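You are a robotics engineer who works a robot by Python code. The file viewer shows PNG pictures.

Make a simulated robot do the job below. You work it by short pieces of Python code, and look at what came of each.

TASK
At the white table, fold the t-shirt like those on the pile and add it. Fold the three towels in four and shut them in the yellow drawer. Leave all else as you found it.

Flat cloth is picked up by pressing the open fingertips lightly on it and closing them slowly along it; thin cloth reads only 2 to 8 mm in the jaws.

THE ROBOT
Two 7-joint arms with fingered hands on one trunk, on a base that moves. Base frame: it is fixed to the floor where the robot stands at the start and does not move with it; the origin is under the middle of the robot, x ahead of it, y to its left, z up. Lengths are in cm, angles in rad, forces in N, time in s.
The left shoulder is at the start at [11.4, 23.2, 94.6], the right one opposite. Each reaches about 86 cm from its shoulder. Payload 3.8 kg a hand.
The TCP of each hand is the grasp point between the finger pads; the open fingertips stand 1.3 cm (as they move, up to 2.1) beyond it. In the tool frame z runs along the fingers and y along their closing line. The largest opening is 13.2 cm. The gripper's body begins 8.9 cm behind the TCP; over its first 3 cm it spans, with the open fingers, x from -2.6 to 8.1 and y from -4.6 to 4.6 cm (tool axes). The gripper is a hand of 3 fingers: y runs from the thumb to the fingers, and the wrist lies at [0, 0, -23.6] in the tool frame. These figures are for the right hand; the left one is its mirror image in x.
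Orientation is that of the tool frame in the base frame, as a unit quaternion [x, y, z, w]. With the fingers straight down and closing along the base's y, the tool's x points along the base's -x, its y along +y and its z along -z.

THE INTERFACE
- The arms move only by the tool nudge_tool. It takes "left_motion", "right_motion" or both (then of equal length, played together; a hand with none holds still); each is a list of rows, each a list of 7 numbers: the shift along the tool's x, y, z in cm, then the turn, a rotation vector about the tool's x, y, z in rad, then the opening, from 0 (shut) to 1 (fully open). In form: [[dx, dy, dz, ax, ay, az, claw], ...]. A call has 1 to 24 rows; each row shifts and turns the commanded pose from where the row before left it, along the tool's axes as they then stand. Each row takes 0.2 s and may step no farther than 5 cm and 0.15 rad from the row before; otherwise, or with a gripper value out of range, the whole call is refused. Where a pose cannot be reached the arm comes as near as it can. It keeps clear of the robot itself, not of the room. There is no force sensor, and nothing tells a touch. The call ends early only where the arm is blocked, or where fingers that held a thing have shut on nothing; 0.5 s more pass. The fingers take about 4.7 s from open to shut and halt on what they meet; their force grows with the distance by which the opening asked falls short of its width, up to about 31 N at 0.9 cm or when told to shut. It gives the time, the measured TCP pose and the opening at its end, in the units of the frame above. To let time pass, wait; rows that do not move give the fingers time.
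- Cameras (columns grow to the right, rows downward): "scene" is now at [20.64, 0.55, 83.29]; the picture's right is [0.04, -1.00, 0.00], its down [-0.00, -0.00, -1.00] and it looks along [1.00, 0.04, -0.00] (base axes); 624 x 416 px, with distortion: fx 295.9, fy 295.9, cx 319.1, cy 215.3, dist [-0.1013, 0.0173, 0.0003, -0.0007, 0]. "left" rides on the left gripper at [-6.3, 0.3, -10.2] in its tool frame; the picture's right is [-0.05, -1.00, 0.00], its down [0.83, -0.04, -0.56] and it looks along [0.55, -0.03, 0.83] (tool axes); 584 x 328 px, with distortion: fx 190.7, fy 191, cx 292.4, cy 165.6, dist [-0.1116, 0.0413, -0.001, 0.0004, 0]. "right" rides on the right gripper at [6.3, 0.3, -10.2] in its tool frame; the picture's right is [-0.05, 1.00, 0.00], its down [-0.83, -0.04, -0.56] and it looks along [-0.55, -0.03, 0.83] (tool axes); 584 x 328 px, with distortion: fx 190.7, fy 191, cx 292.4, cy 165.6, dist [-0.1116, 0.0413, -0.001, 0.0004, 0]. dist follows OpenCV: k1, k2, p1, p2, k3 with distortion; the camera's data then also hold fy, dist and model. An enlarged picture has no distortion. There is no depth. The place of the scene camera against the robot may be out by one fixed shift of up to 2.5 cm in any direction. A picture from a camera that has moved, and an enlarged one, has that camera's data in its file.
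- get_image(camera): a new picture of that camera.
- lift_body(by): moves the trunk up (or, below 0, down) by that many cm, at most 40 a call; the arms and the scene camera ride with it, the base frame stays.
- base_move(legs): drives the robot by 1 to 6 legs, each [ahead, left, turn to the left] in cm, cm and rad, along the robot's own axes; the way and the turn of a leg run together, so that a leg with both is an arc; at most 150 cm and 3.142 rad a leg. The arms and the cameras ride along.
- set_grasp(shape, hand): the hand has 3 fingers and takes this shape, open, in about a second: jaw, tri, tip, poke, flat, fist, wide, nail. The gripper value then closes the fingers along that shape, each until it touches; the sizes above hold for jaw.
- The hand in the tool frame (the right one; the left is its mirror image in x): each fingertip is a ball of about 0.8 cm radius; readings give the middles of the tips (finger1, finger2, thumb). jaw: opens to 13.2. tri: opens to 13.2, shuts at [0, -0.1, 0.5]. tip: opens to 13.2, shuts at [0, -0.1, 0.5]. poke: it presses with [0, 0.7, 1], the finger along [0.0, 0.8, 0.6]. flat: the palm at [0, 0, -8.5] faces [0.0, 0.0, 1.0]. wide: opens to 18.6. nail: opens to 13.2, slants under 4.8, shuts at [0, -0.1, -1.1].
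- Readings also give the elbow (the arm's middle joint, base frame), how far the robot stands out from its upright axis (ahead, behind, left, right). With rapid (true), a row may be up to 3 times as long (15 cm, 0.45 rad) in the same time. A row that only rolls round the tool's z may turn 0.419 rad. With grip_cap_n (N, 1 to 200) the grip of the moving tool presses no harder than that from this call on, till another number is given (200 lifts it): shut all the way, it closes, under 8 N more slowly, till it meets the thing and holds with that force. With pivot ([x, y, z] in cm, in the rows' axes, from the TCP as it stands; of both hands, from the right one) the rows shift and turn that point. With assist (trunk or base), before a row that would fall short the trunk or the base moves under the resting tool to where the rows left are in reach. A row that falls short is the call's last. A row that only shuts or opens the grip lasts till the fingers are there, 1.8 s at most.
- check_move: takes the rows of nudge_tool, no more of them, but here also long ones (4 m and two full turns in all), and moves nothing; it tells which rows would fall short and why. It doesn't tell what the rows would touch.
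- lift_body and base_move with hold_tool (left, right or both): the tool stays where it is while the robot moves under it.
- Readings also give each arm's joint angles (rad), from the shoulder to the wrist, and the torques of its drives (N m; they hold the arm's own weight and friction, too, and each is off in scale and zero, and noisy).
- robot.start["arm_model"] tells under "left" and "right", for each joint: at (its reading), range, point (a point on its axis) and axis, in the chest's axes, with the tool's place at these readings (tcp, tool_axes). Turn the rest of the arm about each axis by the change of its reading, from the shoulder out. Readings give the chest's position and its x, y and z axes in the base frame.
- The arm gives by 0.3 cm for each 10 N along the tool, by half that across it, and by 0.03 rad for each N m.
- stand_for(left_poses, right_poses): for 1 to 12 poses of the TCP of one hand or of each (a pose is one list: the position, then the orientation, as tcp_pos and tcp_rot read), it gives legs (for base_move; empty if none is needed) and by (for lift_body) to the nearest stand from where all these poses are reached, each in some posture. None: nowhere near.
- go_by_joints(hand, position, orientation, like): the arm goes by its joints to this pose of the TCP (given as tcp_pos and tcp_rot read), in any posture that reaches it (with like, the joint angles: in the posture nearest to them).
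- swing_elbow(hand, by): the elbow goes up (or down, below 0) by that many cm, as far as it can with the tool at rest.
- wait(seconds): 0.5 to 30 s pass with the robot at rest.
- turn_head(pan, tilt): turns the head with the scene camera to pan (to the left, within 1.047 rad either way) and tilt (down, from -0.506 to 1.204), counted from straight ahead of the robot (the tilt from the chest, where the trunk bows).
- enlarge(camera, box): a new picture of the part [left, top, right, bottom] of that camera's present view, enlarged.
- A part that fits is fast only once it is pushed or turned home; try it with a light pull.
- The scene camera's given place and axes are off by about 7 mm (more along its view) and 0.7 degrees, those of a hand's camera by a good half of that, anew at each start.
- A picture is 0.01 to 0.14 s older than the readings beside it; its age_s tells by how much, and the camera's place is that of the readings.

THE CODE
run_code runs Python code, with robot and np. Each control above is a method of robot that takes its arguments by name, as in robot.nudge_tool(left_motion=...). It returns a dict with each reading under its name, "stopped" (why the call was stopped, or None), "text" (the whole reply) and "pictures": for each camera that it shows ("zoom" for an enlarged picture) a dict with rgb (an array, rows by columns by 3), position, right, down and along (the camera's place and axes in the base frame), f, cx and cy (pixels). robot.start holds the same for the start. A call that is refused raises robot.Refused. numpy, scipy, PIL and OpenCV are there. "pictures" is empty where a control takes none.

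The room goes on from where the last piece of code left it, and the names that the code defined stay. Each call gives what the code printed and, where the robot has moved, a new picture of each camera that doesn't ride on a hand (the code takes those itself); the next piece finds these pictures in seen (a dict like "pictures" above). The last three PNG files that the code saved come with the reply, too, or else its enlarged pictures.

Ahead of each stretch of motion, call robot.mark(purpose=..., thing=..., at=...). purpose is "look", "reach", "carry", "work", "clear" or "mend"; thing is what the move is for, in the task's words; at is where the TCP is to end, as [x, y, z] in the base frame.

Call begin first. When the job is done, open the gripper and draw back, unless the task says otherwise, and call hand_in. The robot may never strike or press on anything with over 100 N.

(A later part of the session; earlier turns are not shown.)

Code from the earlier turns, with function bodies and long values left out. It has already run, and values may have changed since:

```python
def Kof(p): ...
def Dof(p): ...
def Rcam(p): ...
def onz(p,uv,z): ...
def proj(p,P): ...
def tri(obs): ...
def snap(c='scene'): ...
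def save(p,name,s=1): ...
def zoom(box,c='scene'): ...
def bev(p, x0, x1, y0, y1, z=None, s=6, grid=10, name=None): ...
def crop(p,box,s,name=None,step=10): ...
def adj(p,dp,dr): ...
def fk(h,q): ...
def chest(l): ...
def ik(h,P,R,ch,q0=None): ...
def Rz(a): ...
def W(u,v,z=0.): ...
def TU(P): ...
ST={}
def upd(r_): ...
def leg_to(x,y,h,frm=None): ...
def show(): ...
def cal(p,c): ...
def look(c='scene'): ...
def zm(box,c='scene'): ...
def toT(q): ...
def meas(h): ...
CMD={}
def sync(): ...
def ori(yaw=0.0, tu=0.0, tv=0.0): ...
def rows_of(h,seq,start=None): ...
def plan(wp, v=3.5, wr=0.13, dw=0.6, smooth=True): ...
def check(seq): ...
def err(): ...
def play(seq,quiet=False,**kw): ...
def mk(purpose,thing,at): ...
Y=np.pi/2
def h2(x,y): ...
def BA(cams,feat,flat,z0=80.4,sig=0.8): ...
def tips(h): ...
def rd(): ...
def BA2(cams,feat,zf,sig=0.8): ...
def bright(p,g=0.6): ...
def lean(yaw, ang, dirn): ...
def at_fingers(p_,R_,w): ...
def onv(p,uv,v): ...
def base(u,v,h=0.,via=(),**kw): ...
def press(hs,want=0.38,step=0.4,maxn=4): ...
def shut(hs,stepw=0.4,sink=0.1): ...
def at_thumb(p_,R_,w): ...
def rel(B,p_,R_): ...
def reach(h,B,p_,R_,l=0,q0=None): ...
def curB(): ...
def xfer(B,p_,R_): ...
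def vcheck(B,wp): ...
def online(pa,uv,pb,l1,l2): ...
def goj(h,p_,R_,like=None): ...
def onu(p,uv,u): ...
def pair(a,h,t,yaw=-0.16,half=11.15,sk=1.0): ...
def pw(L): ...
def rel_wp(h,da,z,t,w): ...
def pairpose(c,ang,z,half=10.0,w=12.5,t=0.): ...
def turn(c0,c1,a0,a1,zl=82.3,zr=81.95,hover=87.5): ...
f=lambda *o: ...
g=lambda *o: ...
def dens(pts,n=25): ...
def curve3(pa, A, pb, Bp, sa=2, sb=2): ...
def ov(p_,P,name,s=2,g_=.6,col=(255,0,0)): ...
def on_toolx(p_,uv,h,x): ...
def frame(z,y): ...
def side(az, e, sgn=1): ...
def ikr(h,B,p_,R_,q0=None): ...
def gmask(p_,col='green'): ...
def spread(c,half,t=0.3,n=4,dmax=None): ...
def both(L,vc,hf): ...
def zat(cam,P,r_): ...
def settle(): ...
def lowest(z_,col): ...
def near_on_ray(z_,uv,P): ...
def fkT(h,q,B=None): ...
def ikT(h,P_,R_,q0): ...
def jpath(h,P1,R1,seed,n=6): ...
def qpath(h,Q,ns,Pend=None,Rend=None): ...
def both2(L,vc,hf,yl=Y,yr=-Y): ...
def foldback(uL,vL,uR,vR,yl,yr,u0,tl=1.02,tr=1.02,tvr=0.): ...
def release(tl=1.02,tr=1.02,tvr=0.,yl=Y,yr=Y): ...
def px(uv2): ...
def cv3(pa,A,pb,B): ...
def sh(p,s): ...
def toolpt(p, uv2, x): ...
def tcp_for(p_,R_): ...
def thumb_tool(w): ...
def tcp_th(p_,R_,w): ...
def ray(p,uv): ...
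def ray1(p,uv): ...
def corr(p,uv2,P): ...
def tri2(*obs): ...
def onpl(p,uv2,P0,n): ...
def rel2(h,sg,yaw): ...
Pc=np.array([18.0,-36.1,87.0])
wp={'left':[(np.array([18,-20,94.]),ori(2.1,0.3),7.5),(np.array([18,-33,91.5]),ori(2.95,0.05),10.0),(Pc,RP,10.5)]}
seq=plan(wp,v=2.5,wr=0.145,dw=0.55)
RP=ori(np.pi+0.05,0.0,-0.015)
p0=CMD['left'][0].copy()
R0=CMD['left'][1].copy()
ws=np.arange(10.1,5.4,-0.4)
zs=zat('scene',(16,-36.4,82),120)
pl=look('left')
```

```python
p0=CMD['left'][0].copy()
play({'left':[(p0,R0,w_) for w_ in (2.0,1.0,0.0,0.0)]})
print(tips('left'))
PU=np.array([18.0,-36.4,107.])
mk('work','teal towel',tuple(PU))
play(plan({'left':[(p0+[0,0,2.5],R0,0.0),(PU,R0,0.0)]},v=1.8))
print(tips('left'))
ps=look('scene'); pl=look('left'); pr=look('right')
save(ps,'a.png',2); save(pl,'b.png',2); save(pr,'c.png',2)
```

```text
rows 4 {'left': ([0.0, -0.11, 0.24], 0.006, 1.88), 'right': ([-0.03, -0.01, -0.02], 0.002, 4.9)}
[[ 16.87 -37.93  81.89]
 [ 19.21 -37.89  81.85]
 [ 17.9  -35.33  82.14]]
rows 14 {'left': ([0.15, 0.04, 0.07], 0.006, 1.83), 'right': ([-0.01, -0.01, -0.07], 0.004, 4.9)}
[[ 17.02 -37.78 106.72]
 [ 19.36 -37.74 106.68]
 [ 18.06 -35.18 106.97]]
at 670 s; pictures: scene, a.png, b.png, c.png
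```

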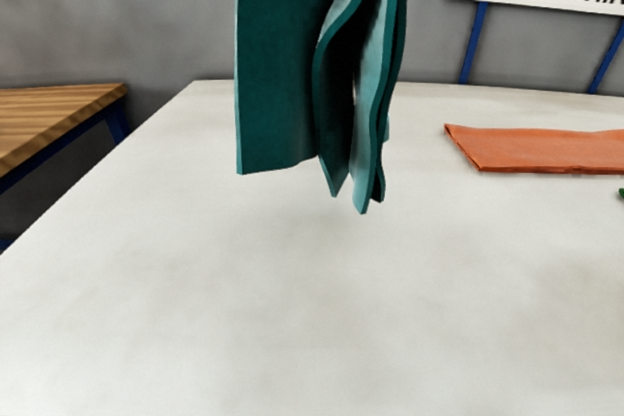

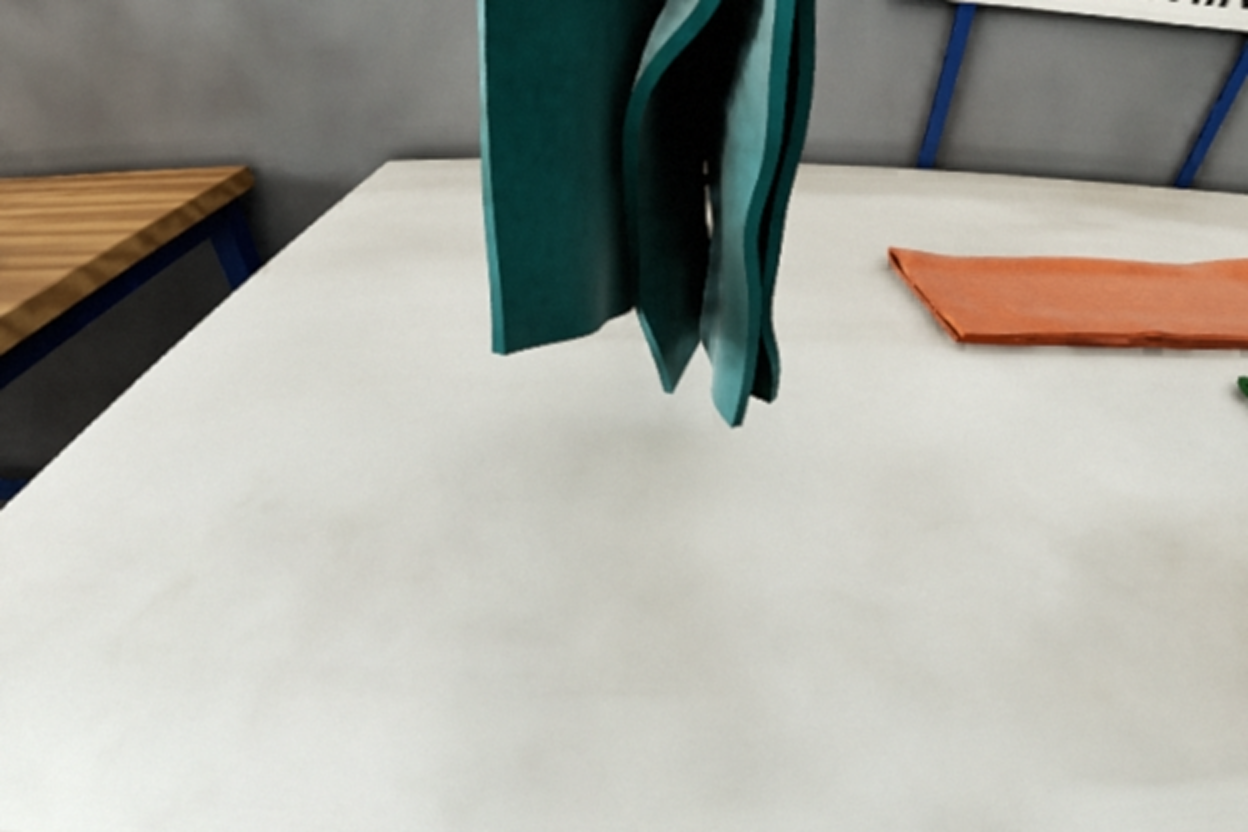

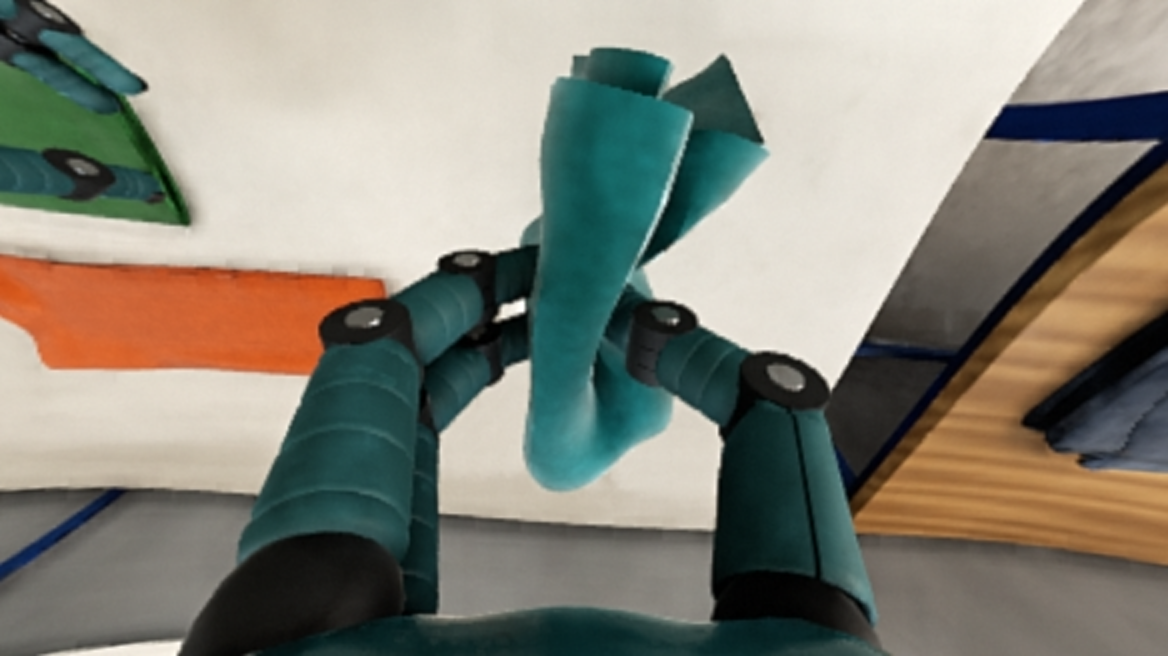

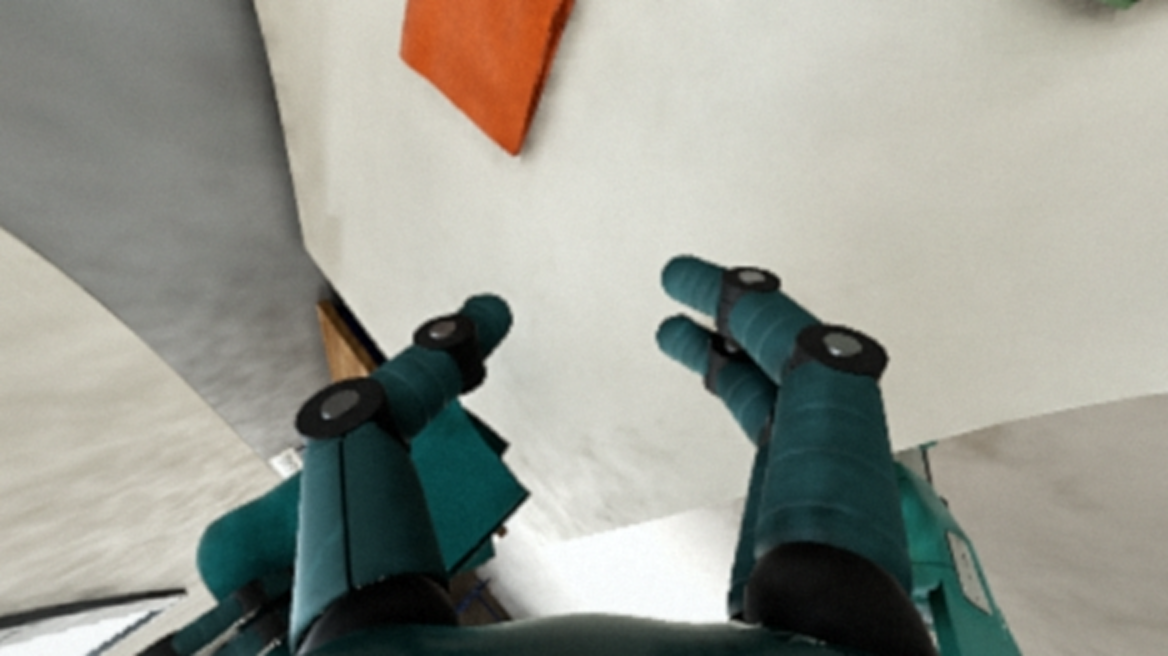

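```python
mk('carry','teal towel',(18-37,-36.4+6,107))
base(-62,-28.5,0.0)
show()
upd(robot.turn_head(pan=-0.05,tilt=0.65))
ps=look('scene'); save(ps,'a.png',2); pr=look('right'); save(pr,'b.png',2)
print({k:v for k,v in ST.items() if k not in('pictures','text')} if isinstance(ST,dict) else type(ST))
```

```text
base [-62.05 -28.22] -0.01
left T [-18.68 -30.43 107.1 ] rot [1.0, -0.012, -0.002, 0.009] w 1.83 q [2.122, 0.609, -1.637, 1.518, 2.084, -1.361, -0.283]
right T [-20.88 -58.58  93.24] rot [0.822, -0.471, 0.173, -0.269] w 4.9 q [1.71, 1.765, -2.042, 2.288, 1.065, -0.407, -2.592]
base [2.57, 6.05, -0.07] [-62.05 -28.22   0.  ] trunk [-48.1, 0.0] clock 673.2
{'stopped': None, 'clock': 674.5, 'left_tcp_pos': [45.75, 1.21, 107.06], 'left_tcp_rot': [1.0, -0.012, -0.003, 0.009], 'left_width': 1.83, 'left_shape': 'jaw', 'left_fingertips': [[-1.2, 1.36, 0.38], [1.14, 1.43, 0.41], [-0.04, -1.18, 0.08]], 'left_joint angles': [2.122, 0.609, -1.639, 1.518, 2.084, -1.361, -0.283], 'left_joint torques': [15.5, 5.94, 5.92, -2.6, 0.01, 0.12, -0.08], 'left_elbow': [35.88, 29.49, 135.11], 'right_tcp_pos': [41.87, -26.72, 93.18], 'right_tcp_rot': [0.822, -0.471, 0.172, -0.269], 'right_width': 4.9, 'right_shape': 'jaw', 'right_fingertips': [[1.22, 3.38, 0.51], [-1.18, 3.19, 0.6], [0.01, -3.4, 0.45]], 'right_joint angles': [1.71, 1.765, -2.042, 2.288, 1.063, -0.407, -2.592], 'right_joint torques': [8.34, 2.41, 4.98, -0.05, -0.04, 0.37, 0.01], 'right_elbow': [8.8, -48.19, 128.1], 'trunk travel left (down, up)': [-48.1, 0.0], 'robot x, y, heading': [2.55, 6.05, -0.07], 'stands out': [48.0, 28.0, 32.0, 62.0], 'chest position': [1.14, 6.6, 118.34], 'chest axes': [[0.99, -0.0693, -0.1231], [0.0699, 0.9976, 0.0], [0.1228, -0.0086, 0.9924]], 'head pan, tilt': [-0.051, 0.651], "left joints allow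 a turn about the tool's z of": [2.793, -3.665], "right joints allow a turn about the tool's z of": [5.585, -0.524], 'stopped in leg 1': "the robot was blocked (the scanner: something stands in the base's way); the commanded pose is now the measured one", 'cut short': 'leg 1'}
at 675 s; pictures: scene, a.png, b.png
```

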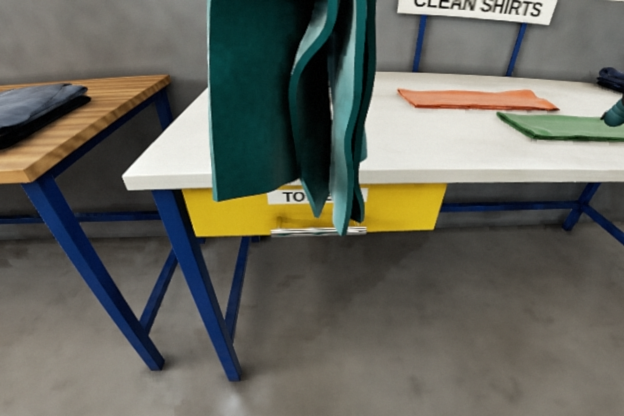

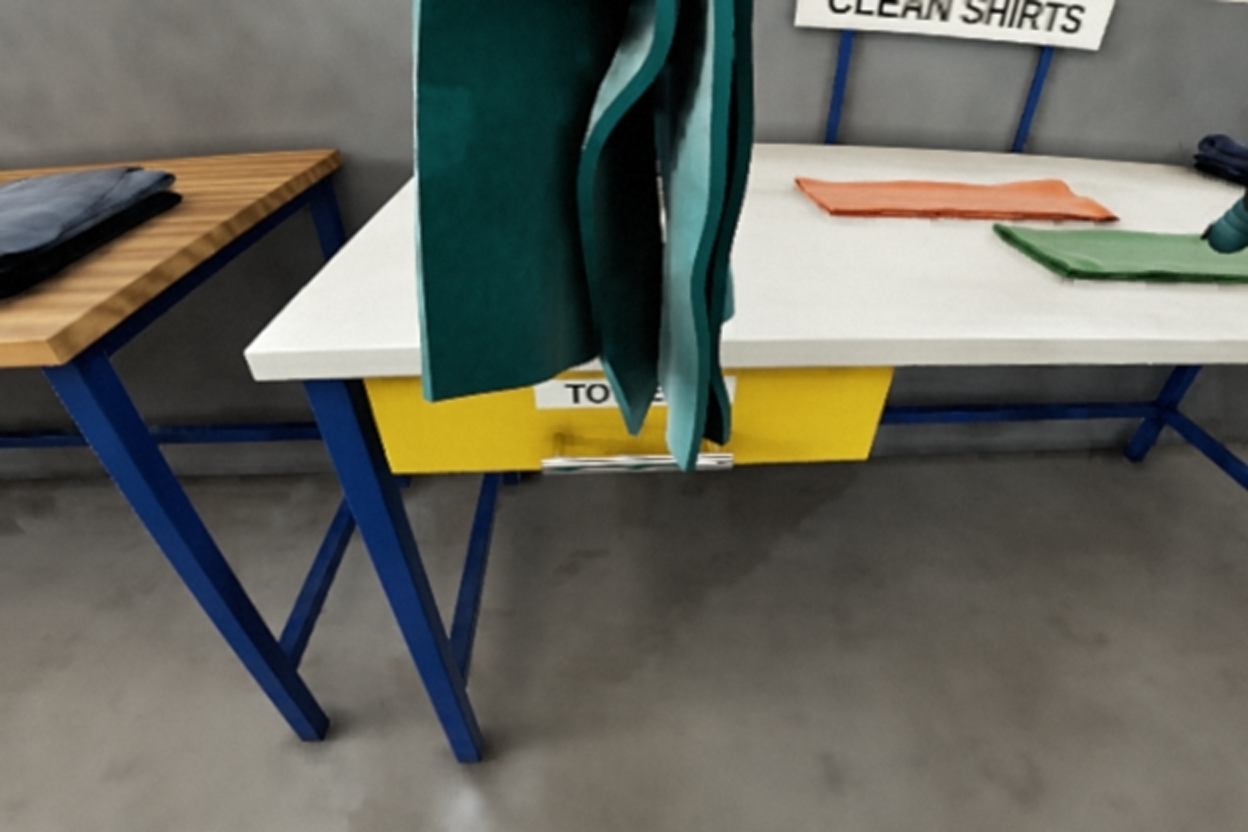

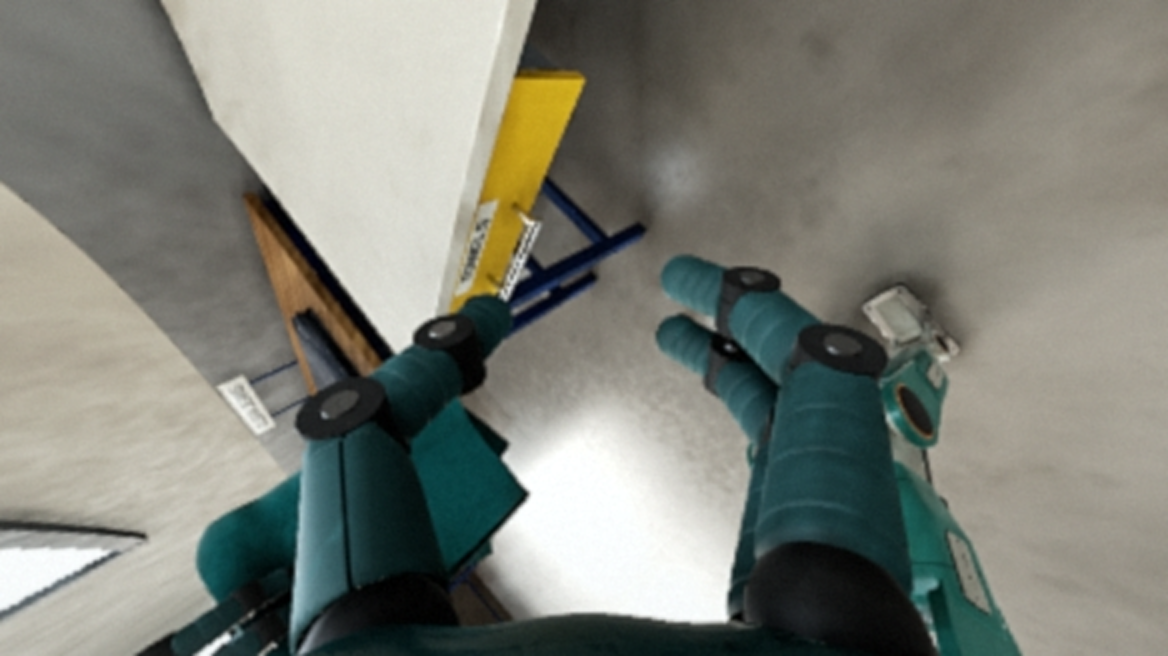

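```python
zs=zat('scene',(-2,-31,71),75); zr=zat('right',(-2,-35,71),60)
save(zs,'a.png',2); save(zr,'b.png',2)
print(tri2((ps,(867,458)),(pr,(584,76))))
```

```text
(array([  1.24, -53.59,  65.68]), [0.26, 0.26])
at 675 s; pictures: a.png, b.png
```

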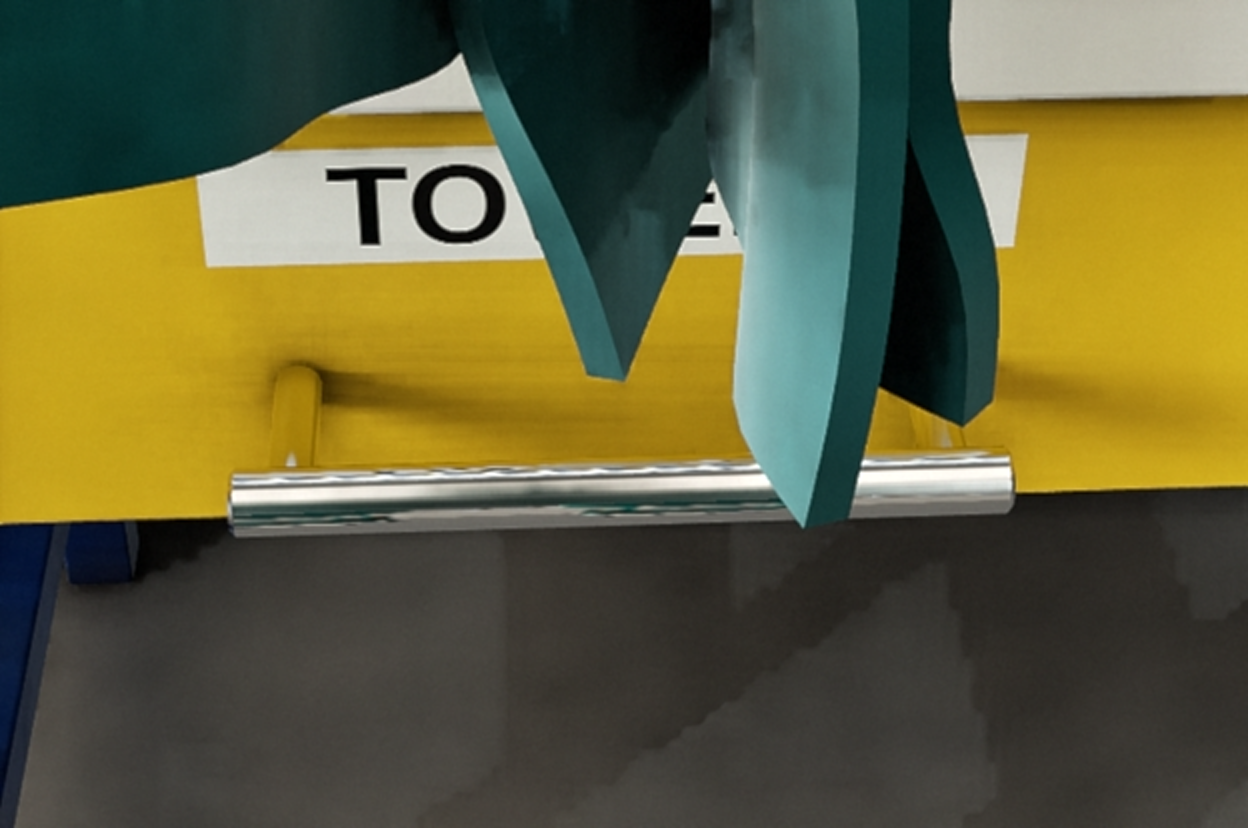

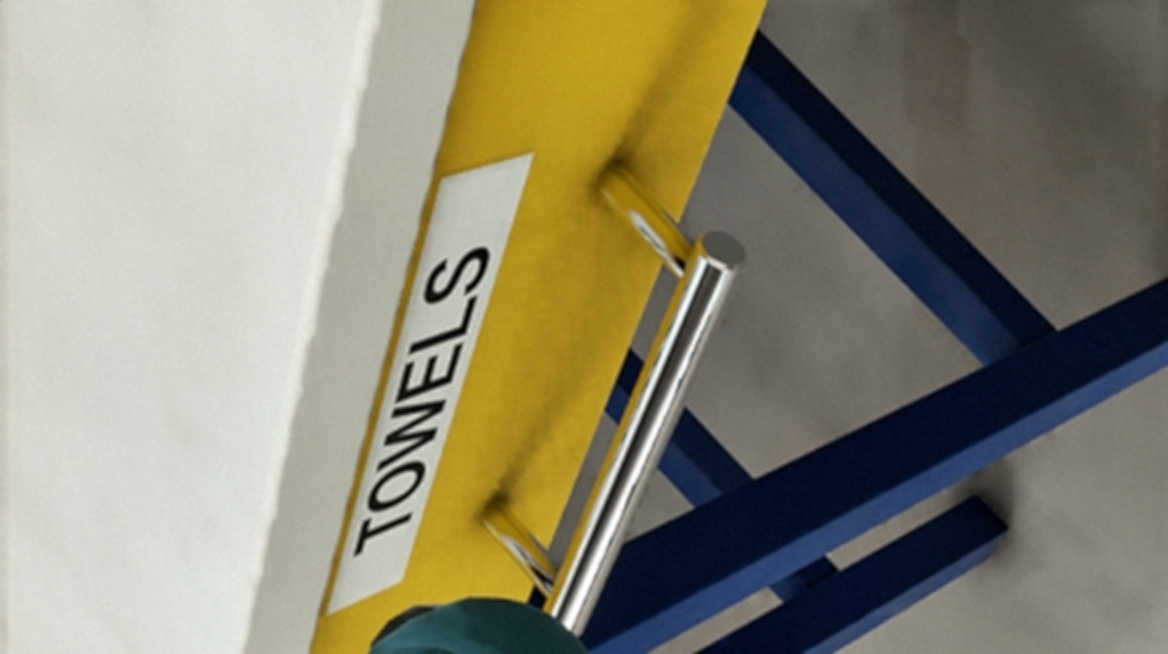

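```python
print('bar R end',tri2((zs,(1012,483)),(zr,(722,247))))
print('post L foot',tri2((zs,(298,382)),(zr,(497,513))))
print('post L bar',tri2((zs,(289,504)),(zr,(568,620))))
print('label RB',tri2((zs,(1015,246)),(zr,(533,153))),'LB',tri2((zs,(208,267)),(zr,(402,582))))
print('bar L end',onu(zs,px((231,505)),-3.0), 'dia', np.linalg.norm(onu(zs,px((231,473)),-3.0)-onu(zs,px((231,538)),-3.0)))
print('front bottom',onu(ps,[px((392,473)),px((867,458))],1.2))
print('slab',onz(ps,[px((244,350)),px((700,340)),px((1200,340))],80))
```

```text
bar R end (array([ -3.15, -38.93,  69.66]), [0.26, 0.26])
post L foot (array([  0.84, -24.15,  69.58]), [0.41, 0.41])
post L bar (array([ -3.62, -24.14,  70.2 ]), [0.21, 0.21])
label RB (array([  0.82, -39.42,  72.78]), [0.31, 0.31]) LB (array([  0.89, -22.47,  72.77]), [0.3, 0.3])
bar L end [[ -3.   -22.87  69.96]] dia 1.7344358568881764
front bottom [[  1.2   -8.27  66.16]
 [  1.2  -53.36  66.04]]
slab [[  0.38   0.08  80.  ]
 [ -0.21 -35.7   80.  ]
 [ -0.66 -81.46  80.  ]]
at 675 s; pictures: none, as the robot has not moved
```

```python
bar=np.array([-3.3,-32.0,69.8])
def trypull(yaw,t0,t1,dyaw=0.0,dist=35):
    R0=Rz(dyaw)@ori(yaw,t0); R1=Rz(dyaw)@ori(yaw,t1)
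    g0=bar+1.0*R0[:,2]; g1=bar+[-dist,0,0]+1.0*R1[:,2]
    mid=[(np.array([-17,-48,83.]),ori(0.0,0.7),4.0)] if yaw<0 else []
    s=plan({'right':mid+[(g0-7*R0[:,2],R0,3.6),(g0,R0,3.6),(g1,R1,3.6)]},v=4.5,wr=0.2)
    print(yaw>0,t0,t1,len(s['right']),end=' '); return check(s)
for yaw in (Y,-Y):
    for t0,t1 in ((1.0,1.0),(0.8,0.8),(0.9,0.4)):
        try: c=trypull(yaw,t0,t1)
        except Exception as ex: print('ERR',ex)
```

```text
True 1.0 1.0 38 check: right hand would fall short: row 24 (row 24: the arm would meet the robot's body; short by 2.4 cm and 0.0 rad; no clear posture reaches the last pose from here; it does with the base 0.0 cm ahead and 10.0 to the left; it does with the tool turned by [-0.087, 0.192, -0.157] rad about the base axes; with assist the robot looks for a place from which the rows are in reach)
right fingertips at the last pose, as now bent (base frame): [[25.5, -0.3, 66.2], [25.8, 2.1, 66.2], [29.1, 0.7, 71.9]]
True 0.8 0.8 37 check: every row is in reach
right fingertips at the last pose, as now bent (base frame): [[24.8, -0.3, 66.4], [25.1, 2.1, 66.4], [29.4, 0.6, 71.3]]
True 0.9 0.4 38 check: every row is in reach
right fingertips at the last pose, as now bent (base frame): [[23.5, -0.2, 67.1], [23.8, 2.2, 67.1], [29.7, 0.6, 69.8]]
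False 1.0 1.0 61 check: right hand would fall short: row 24 (row 24: the arm would meet the robot's body; short by 2.2 cm and 0.0 rad; no clear posture reaches the last pose from here; it does with the base 0.0 cm ahead and 10.0 to the left; it does with the tool turned by [0.017, 0.262, 0.0] rad about the base axes; with assist the robot looks for a place from which the rows are in reach)
right fingertips at the last pose, as now bent (base frame): [[29.2, 1.8, 71.7], [29.1, -0.6, 71.6], [25.4, 0.9, 66.2]]
False 0.8 0.8 59 check: every row is in reach
right fingertips at the last pose, as now bent (base frame): [[29.5, 1.8, 71.1], [29.3, -0.6, 70.9], [24.7, 0.9, 66.3]]
False 0.9 0.4 60 check: every row is in reach
right fingertips at the last pose, as now bent (base frame): [[29.7, 1.8, 69.7], [29.5, -0.6, 69.6], [23.4, 1.0, 67.2]]
at 675 s; pictures: scene
```

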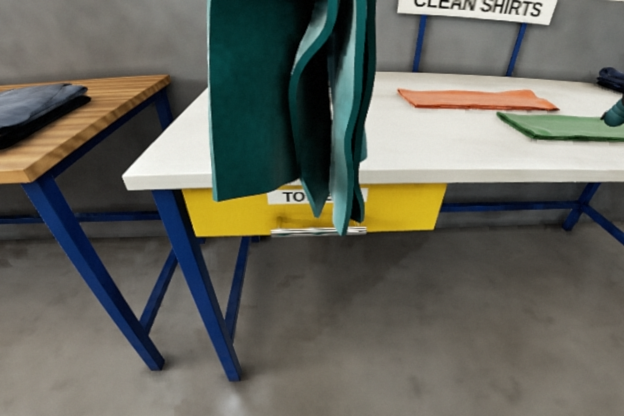

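```python
RD=ori(Y,0.8); g0=bar+0.6*RD[:,2]
RLh=CMD['left'][1].copy()
wp={'right':[(np.array([-17,-47,83.]),Rz(0.25)@ori(Y,0.75),3.6),(g0-5*RD[:,2],RD,3.2)],
    'left':[(np.array([-21,-13,107.]),RLh,0.0),(np.array([-22,-7,107.]),RLh,0.0)]}
seq=plan(wp,v=2.5); print(len(seq['left']))
if 'every row' in str(check(seq)):
    mk('reach','yellow drawer',tuple(g0))
    play(seq)
    zr=zat('right',bar,110); zs=zat('scene',bar,90)
    save(zr,'a.png',2); save(zs,'b.png',2); print(tips('right'))
```

```text
27
check: every row is in reach
left fingertips at the last pose, as now bent (base frame): [[42.6, 23.4, 106.6], [45.0, 23.3, 106.6], [43.9, 26.0, 106.9]]
right fingertips at the last pose, as now bent (base frame): [[55.9, -2.2, 70.1], [56.1, 0.2, 70.1], [60.5, -1.2, 75.0]]
rows 27 {'left': ([0.11, -0.04, 0.03], 0.002, 1.83), 'right': ([0.06, -0.02, 0.04], 0.004, 3.08)}
[[ -7.71 -33.24  70.83]
 [ -7.67 -30.86  70.73]
 [ -4.37 -31.98  74.37]]
at 683 s; pictures: scene, a.png, b.png
```

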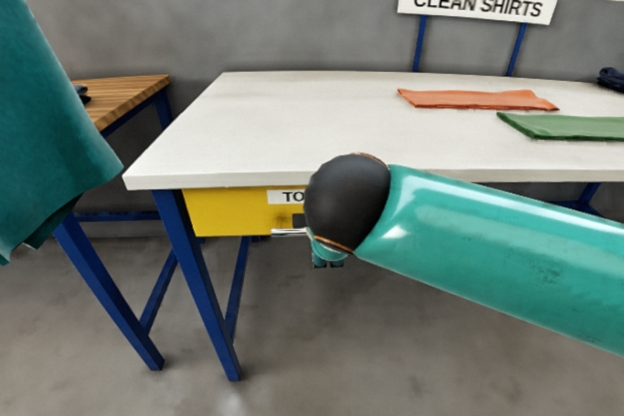

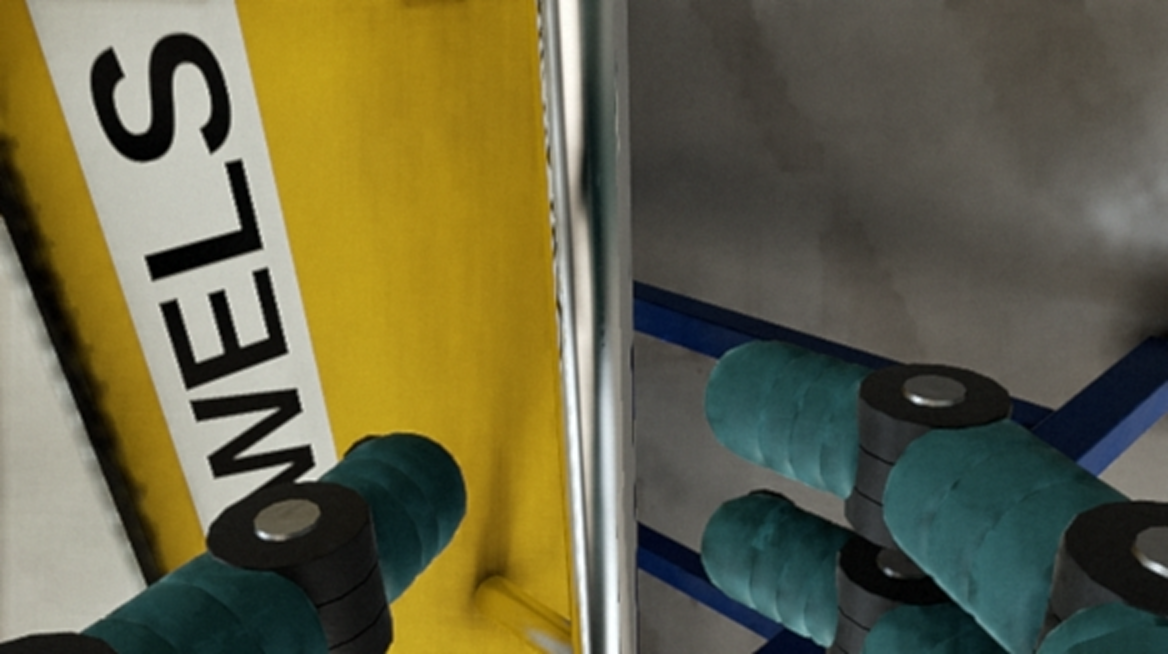

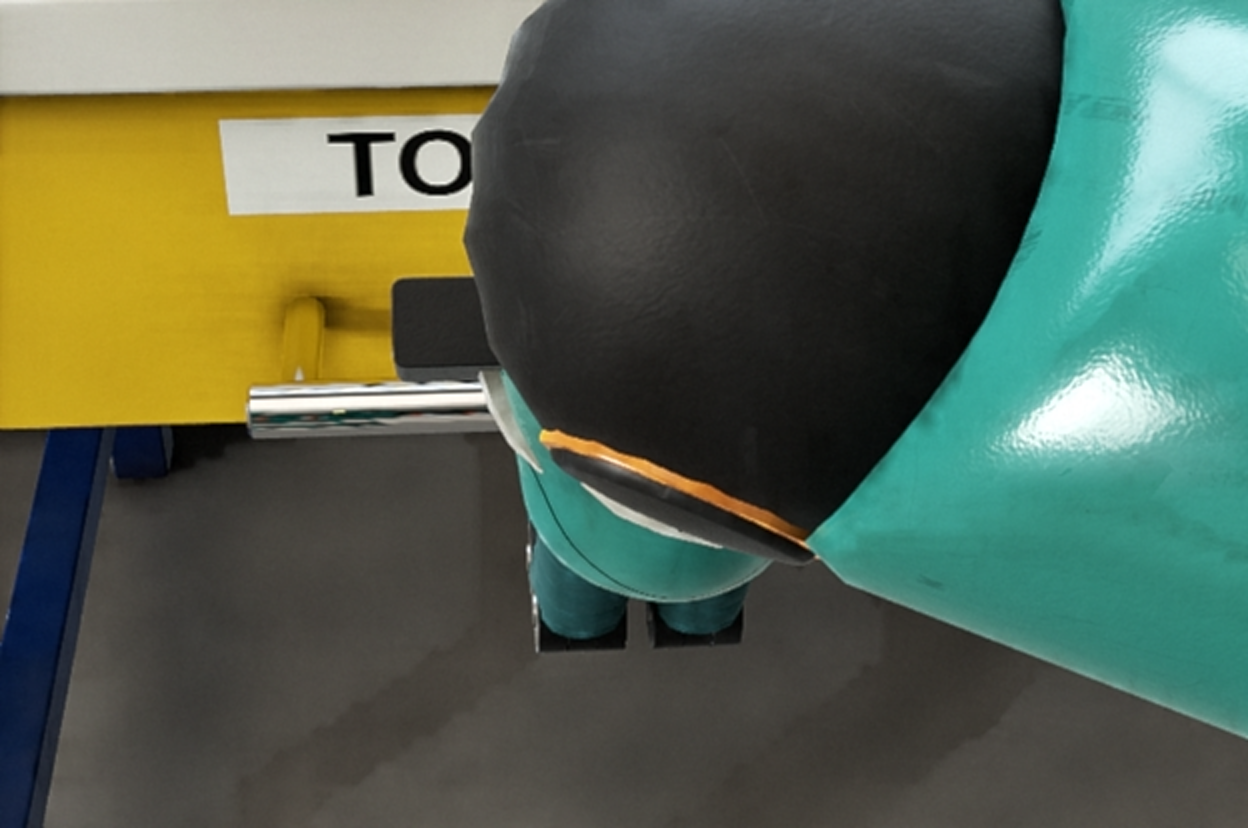

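```python
g0=bar+0.7*RD[:,2]-0.0*RD[:,1]
play(plan({'right':[(g0,RD,3.2)]},v=1.4))
play({'right':[(g0,RD,w_) for w_ in (2.5,1.8,1.1,0.4,0.0,0.0)]})
print(tips('right'), meas('right')[0]-g0)
mk('work','yellow drawer',tuple(g0+[-34,0,0]))
play(plan({'right':[(g0+[-6,0,0],RD,0.0)]},v=0.9))
print(tips('right'), meas('right')[0]-CMD['right'][0])
zr=zat('right',meas('right')[0],130); ps=look('scene')
save(zr,'a.png',2); save(ps,'b.png',2)
```

```text
rows 4 {'left': ([0.11, -0.04, 0.03], 0.002, 1.83), 'right': ([0.06, -0.0, -0.0], 0.004, 3.08)}
rows 6 {'left': ([0.22, -0.03, -0.02], 0.002, 1.83), 'right': ([0.57, -0.11, -0.26], 0.002, 0.72)}
[[ -2.38 -33.31  68.42]
 [ -2.46 -30.92  68.54]
 [ -1.86 -32.07  69.32]] [ 0.57 -0.11 -0.26]
rows 7 {'left': ([0.25, -0.03, -0.07], 0.003, 1.83), 'right': ([0.83, -0.09, -0.27], 0.004, 0.34)}
[[ -8.   -33.23  68.69]
 [ -8.09 -30.95  68.49]
 [ -7.49 -32.14  69.32]] [ 0.83 -0.09 -0.27]
at 689 s; pictures: scene, a.png, b.png
```

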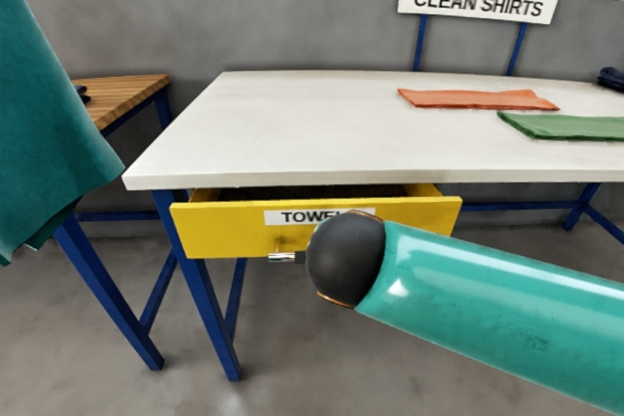

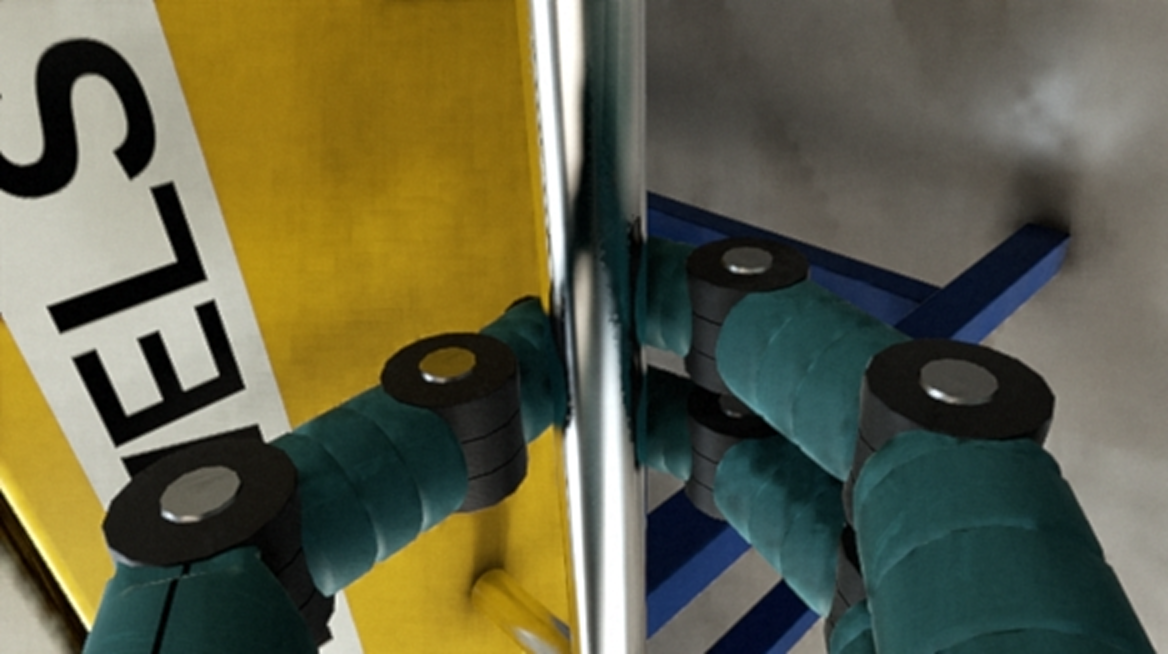

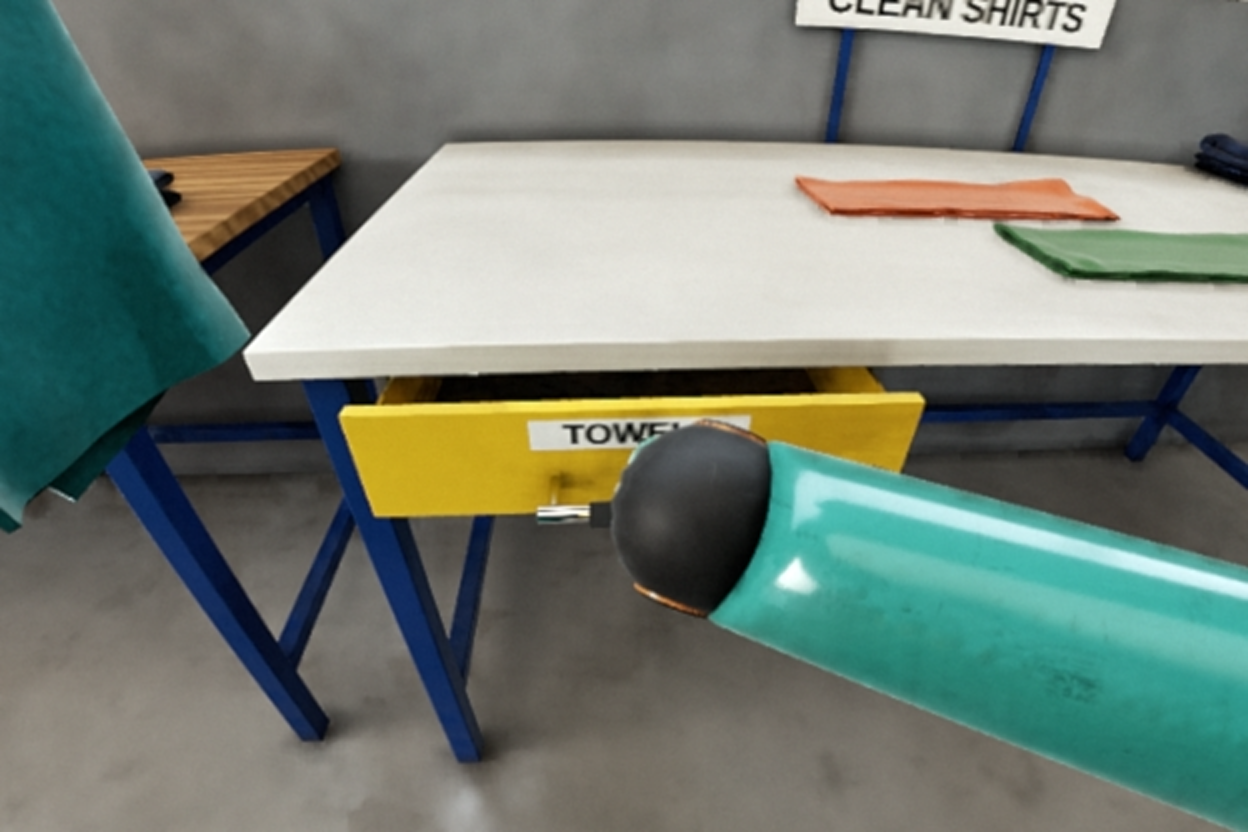

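```python
ds=[7.2,8.8,10.6,12.4,14.2,16,17.8,19.4,20.8,22,23,24,25,26,26.8]
play({'right':[(g0+[-d,0,0],RD,0.0) for d in ds]})
print(tips('right'), meas('right')[0]-CMD['right'][0])
ps=look('scene'); pr=look('right'); pl=look('left')
save(ps,'a.png',2); save(pr,'b.png',2); save(pl,'c.png',2)
```

```text
rows 15 {'left': ([0.24, -0.01, -0.07], 0.003, 1.83), 'right': ([1.01, 0.03, -0.25], 0.006, 0.29)}
[[-28.62 -33.11  68.71]
 [-28.7  -30.83  68.51]
 [-27.97 -32.01  69.27]] [ 1.01  0.03 -0.25]
at 693 s; pictures: scene, a.png, b.png, c.png
```

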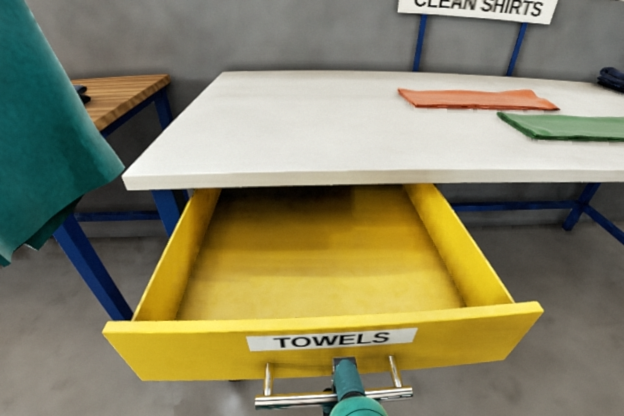

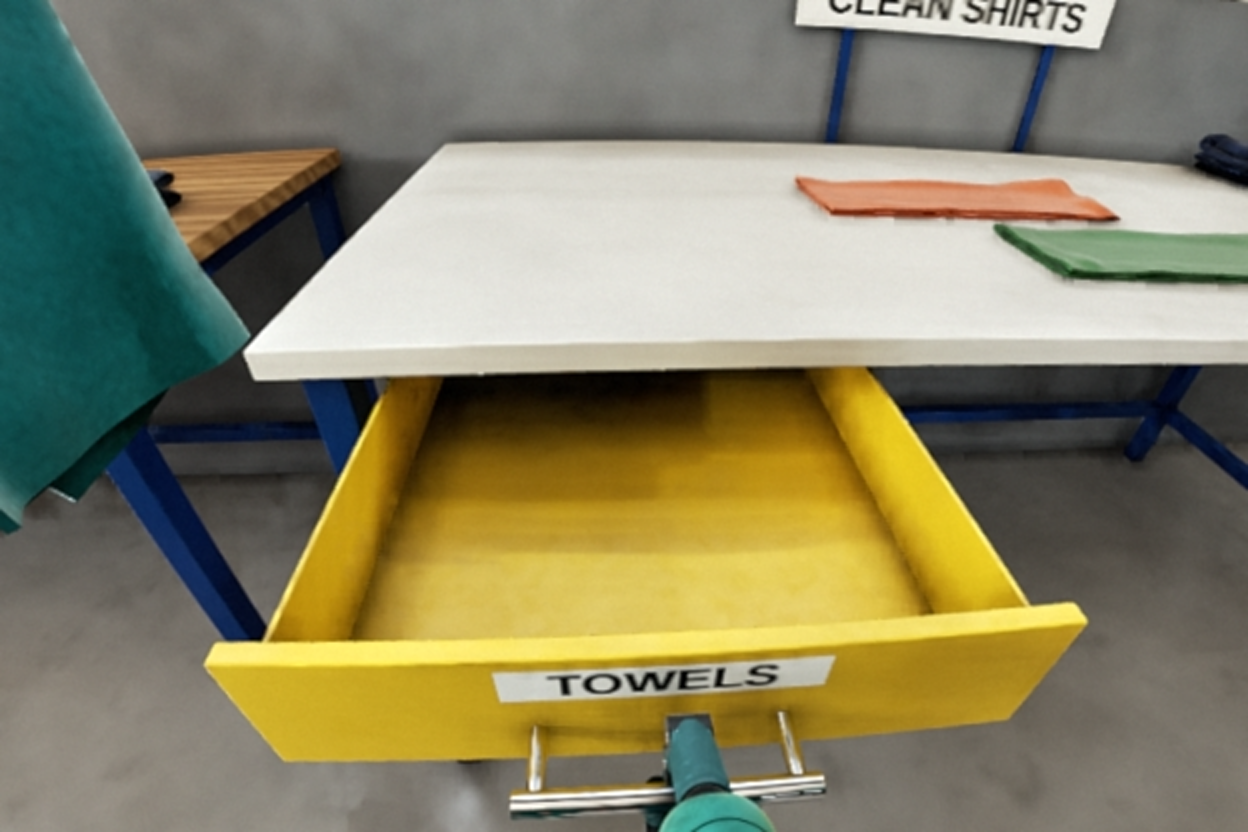

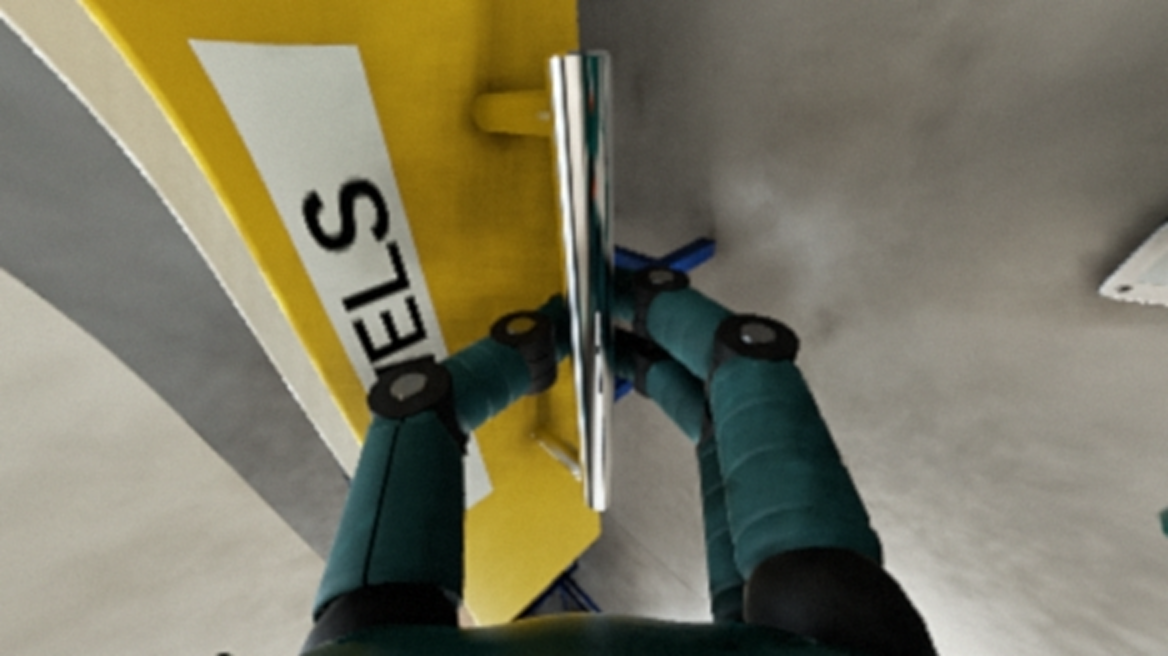

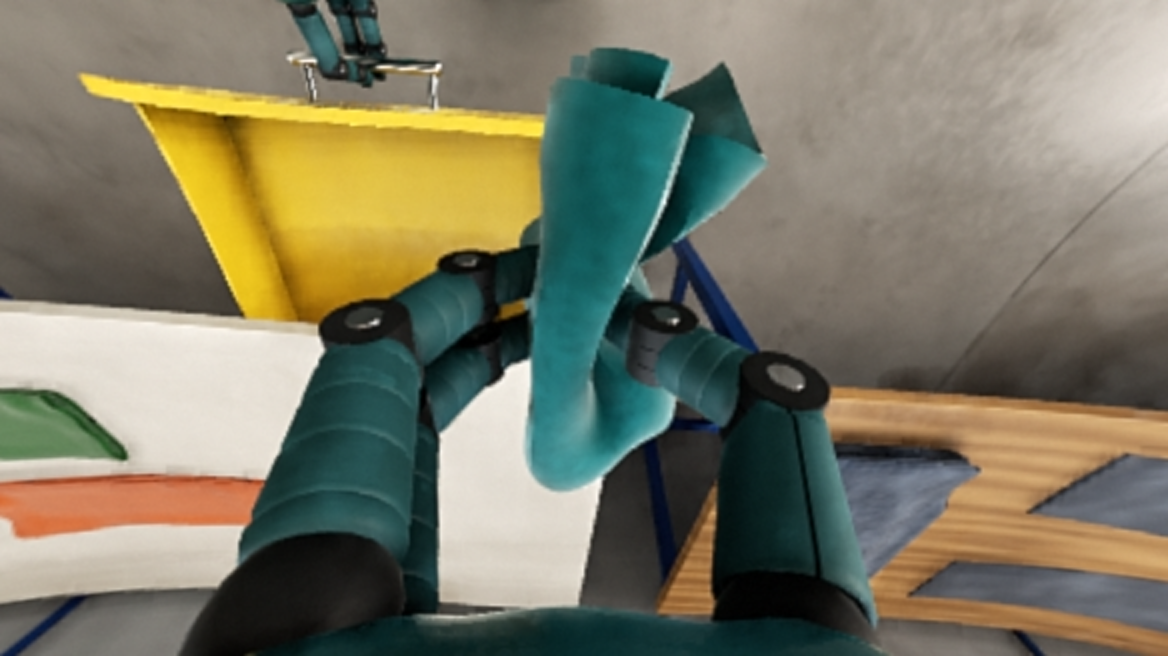

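```python
d=26.8
while d<35.7:
    dd=[d+0.6*(i+1) for i in range(3)]; d=dd[-1]
    play({'right':[(g0+[-x,0,0],RD,0.0) for x in dd]},quiet=True)
    lag=meas('right')[0]-CMD['right'][0]; print(round(d,1),np.round(lag,2),ST['right_width'])
    if lag[0]>1.45: break
ps=look('scene'); pl=look('left')
save(ps,'a.png',2); save(pl,'c.png',2)
```

```text
28.6 [ 1.02  0.03 -0.26] 0.29
30.4 [ 1.    0.05 -0.26] 0.29
32.2 [ 1.01  0.05 -0.24] 0.29
34.0 [ 1.03  0.06 -0.24] 0.29
35.8 [ 1.41  0.07 -0.23] 0.29
at 698 s; pictures: scene, a.png, c.png
```

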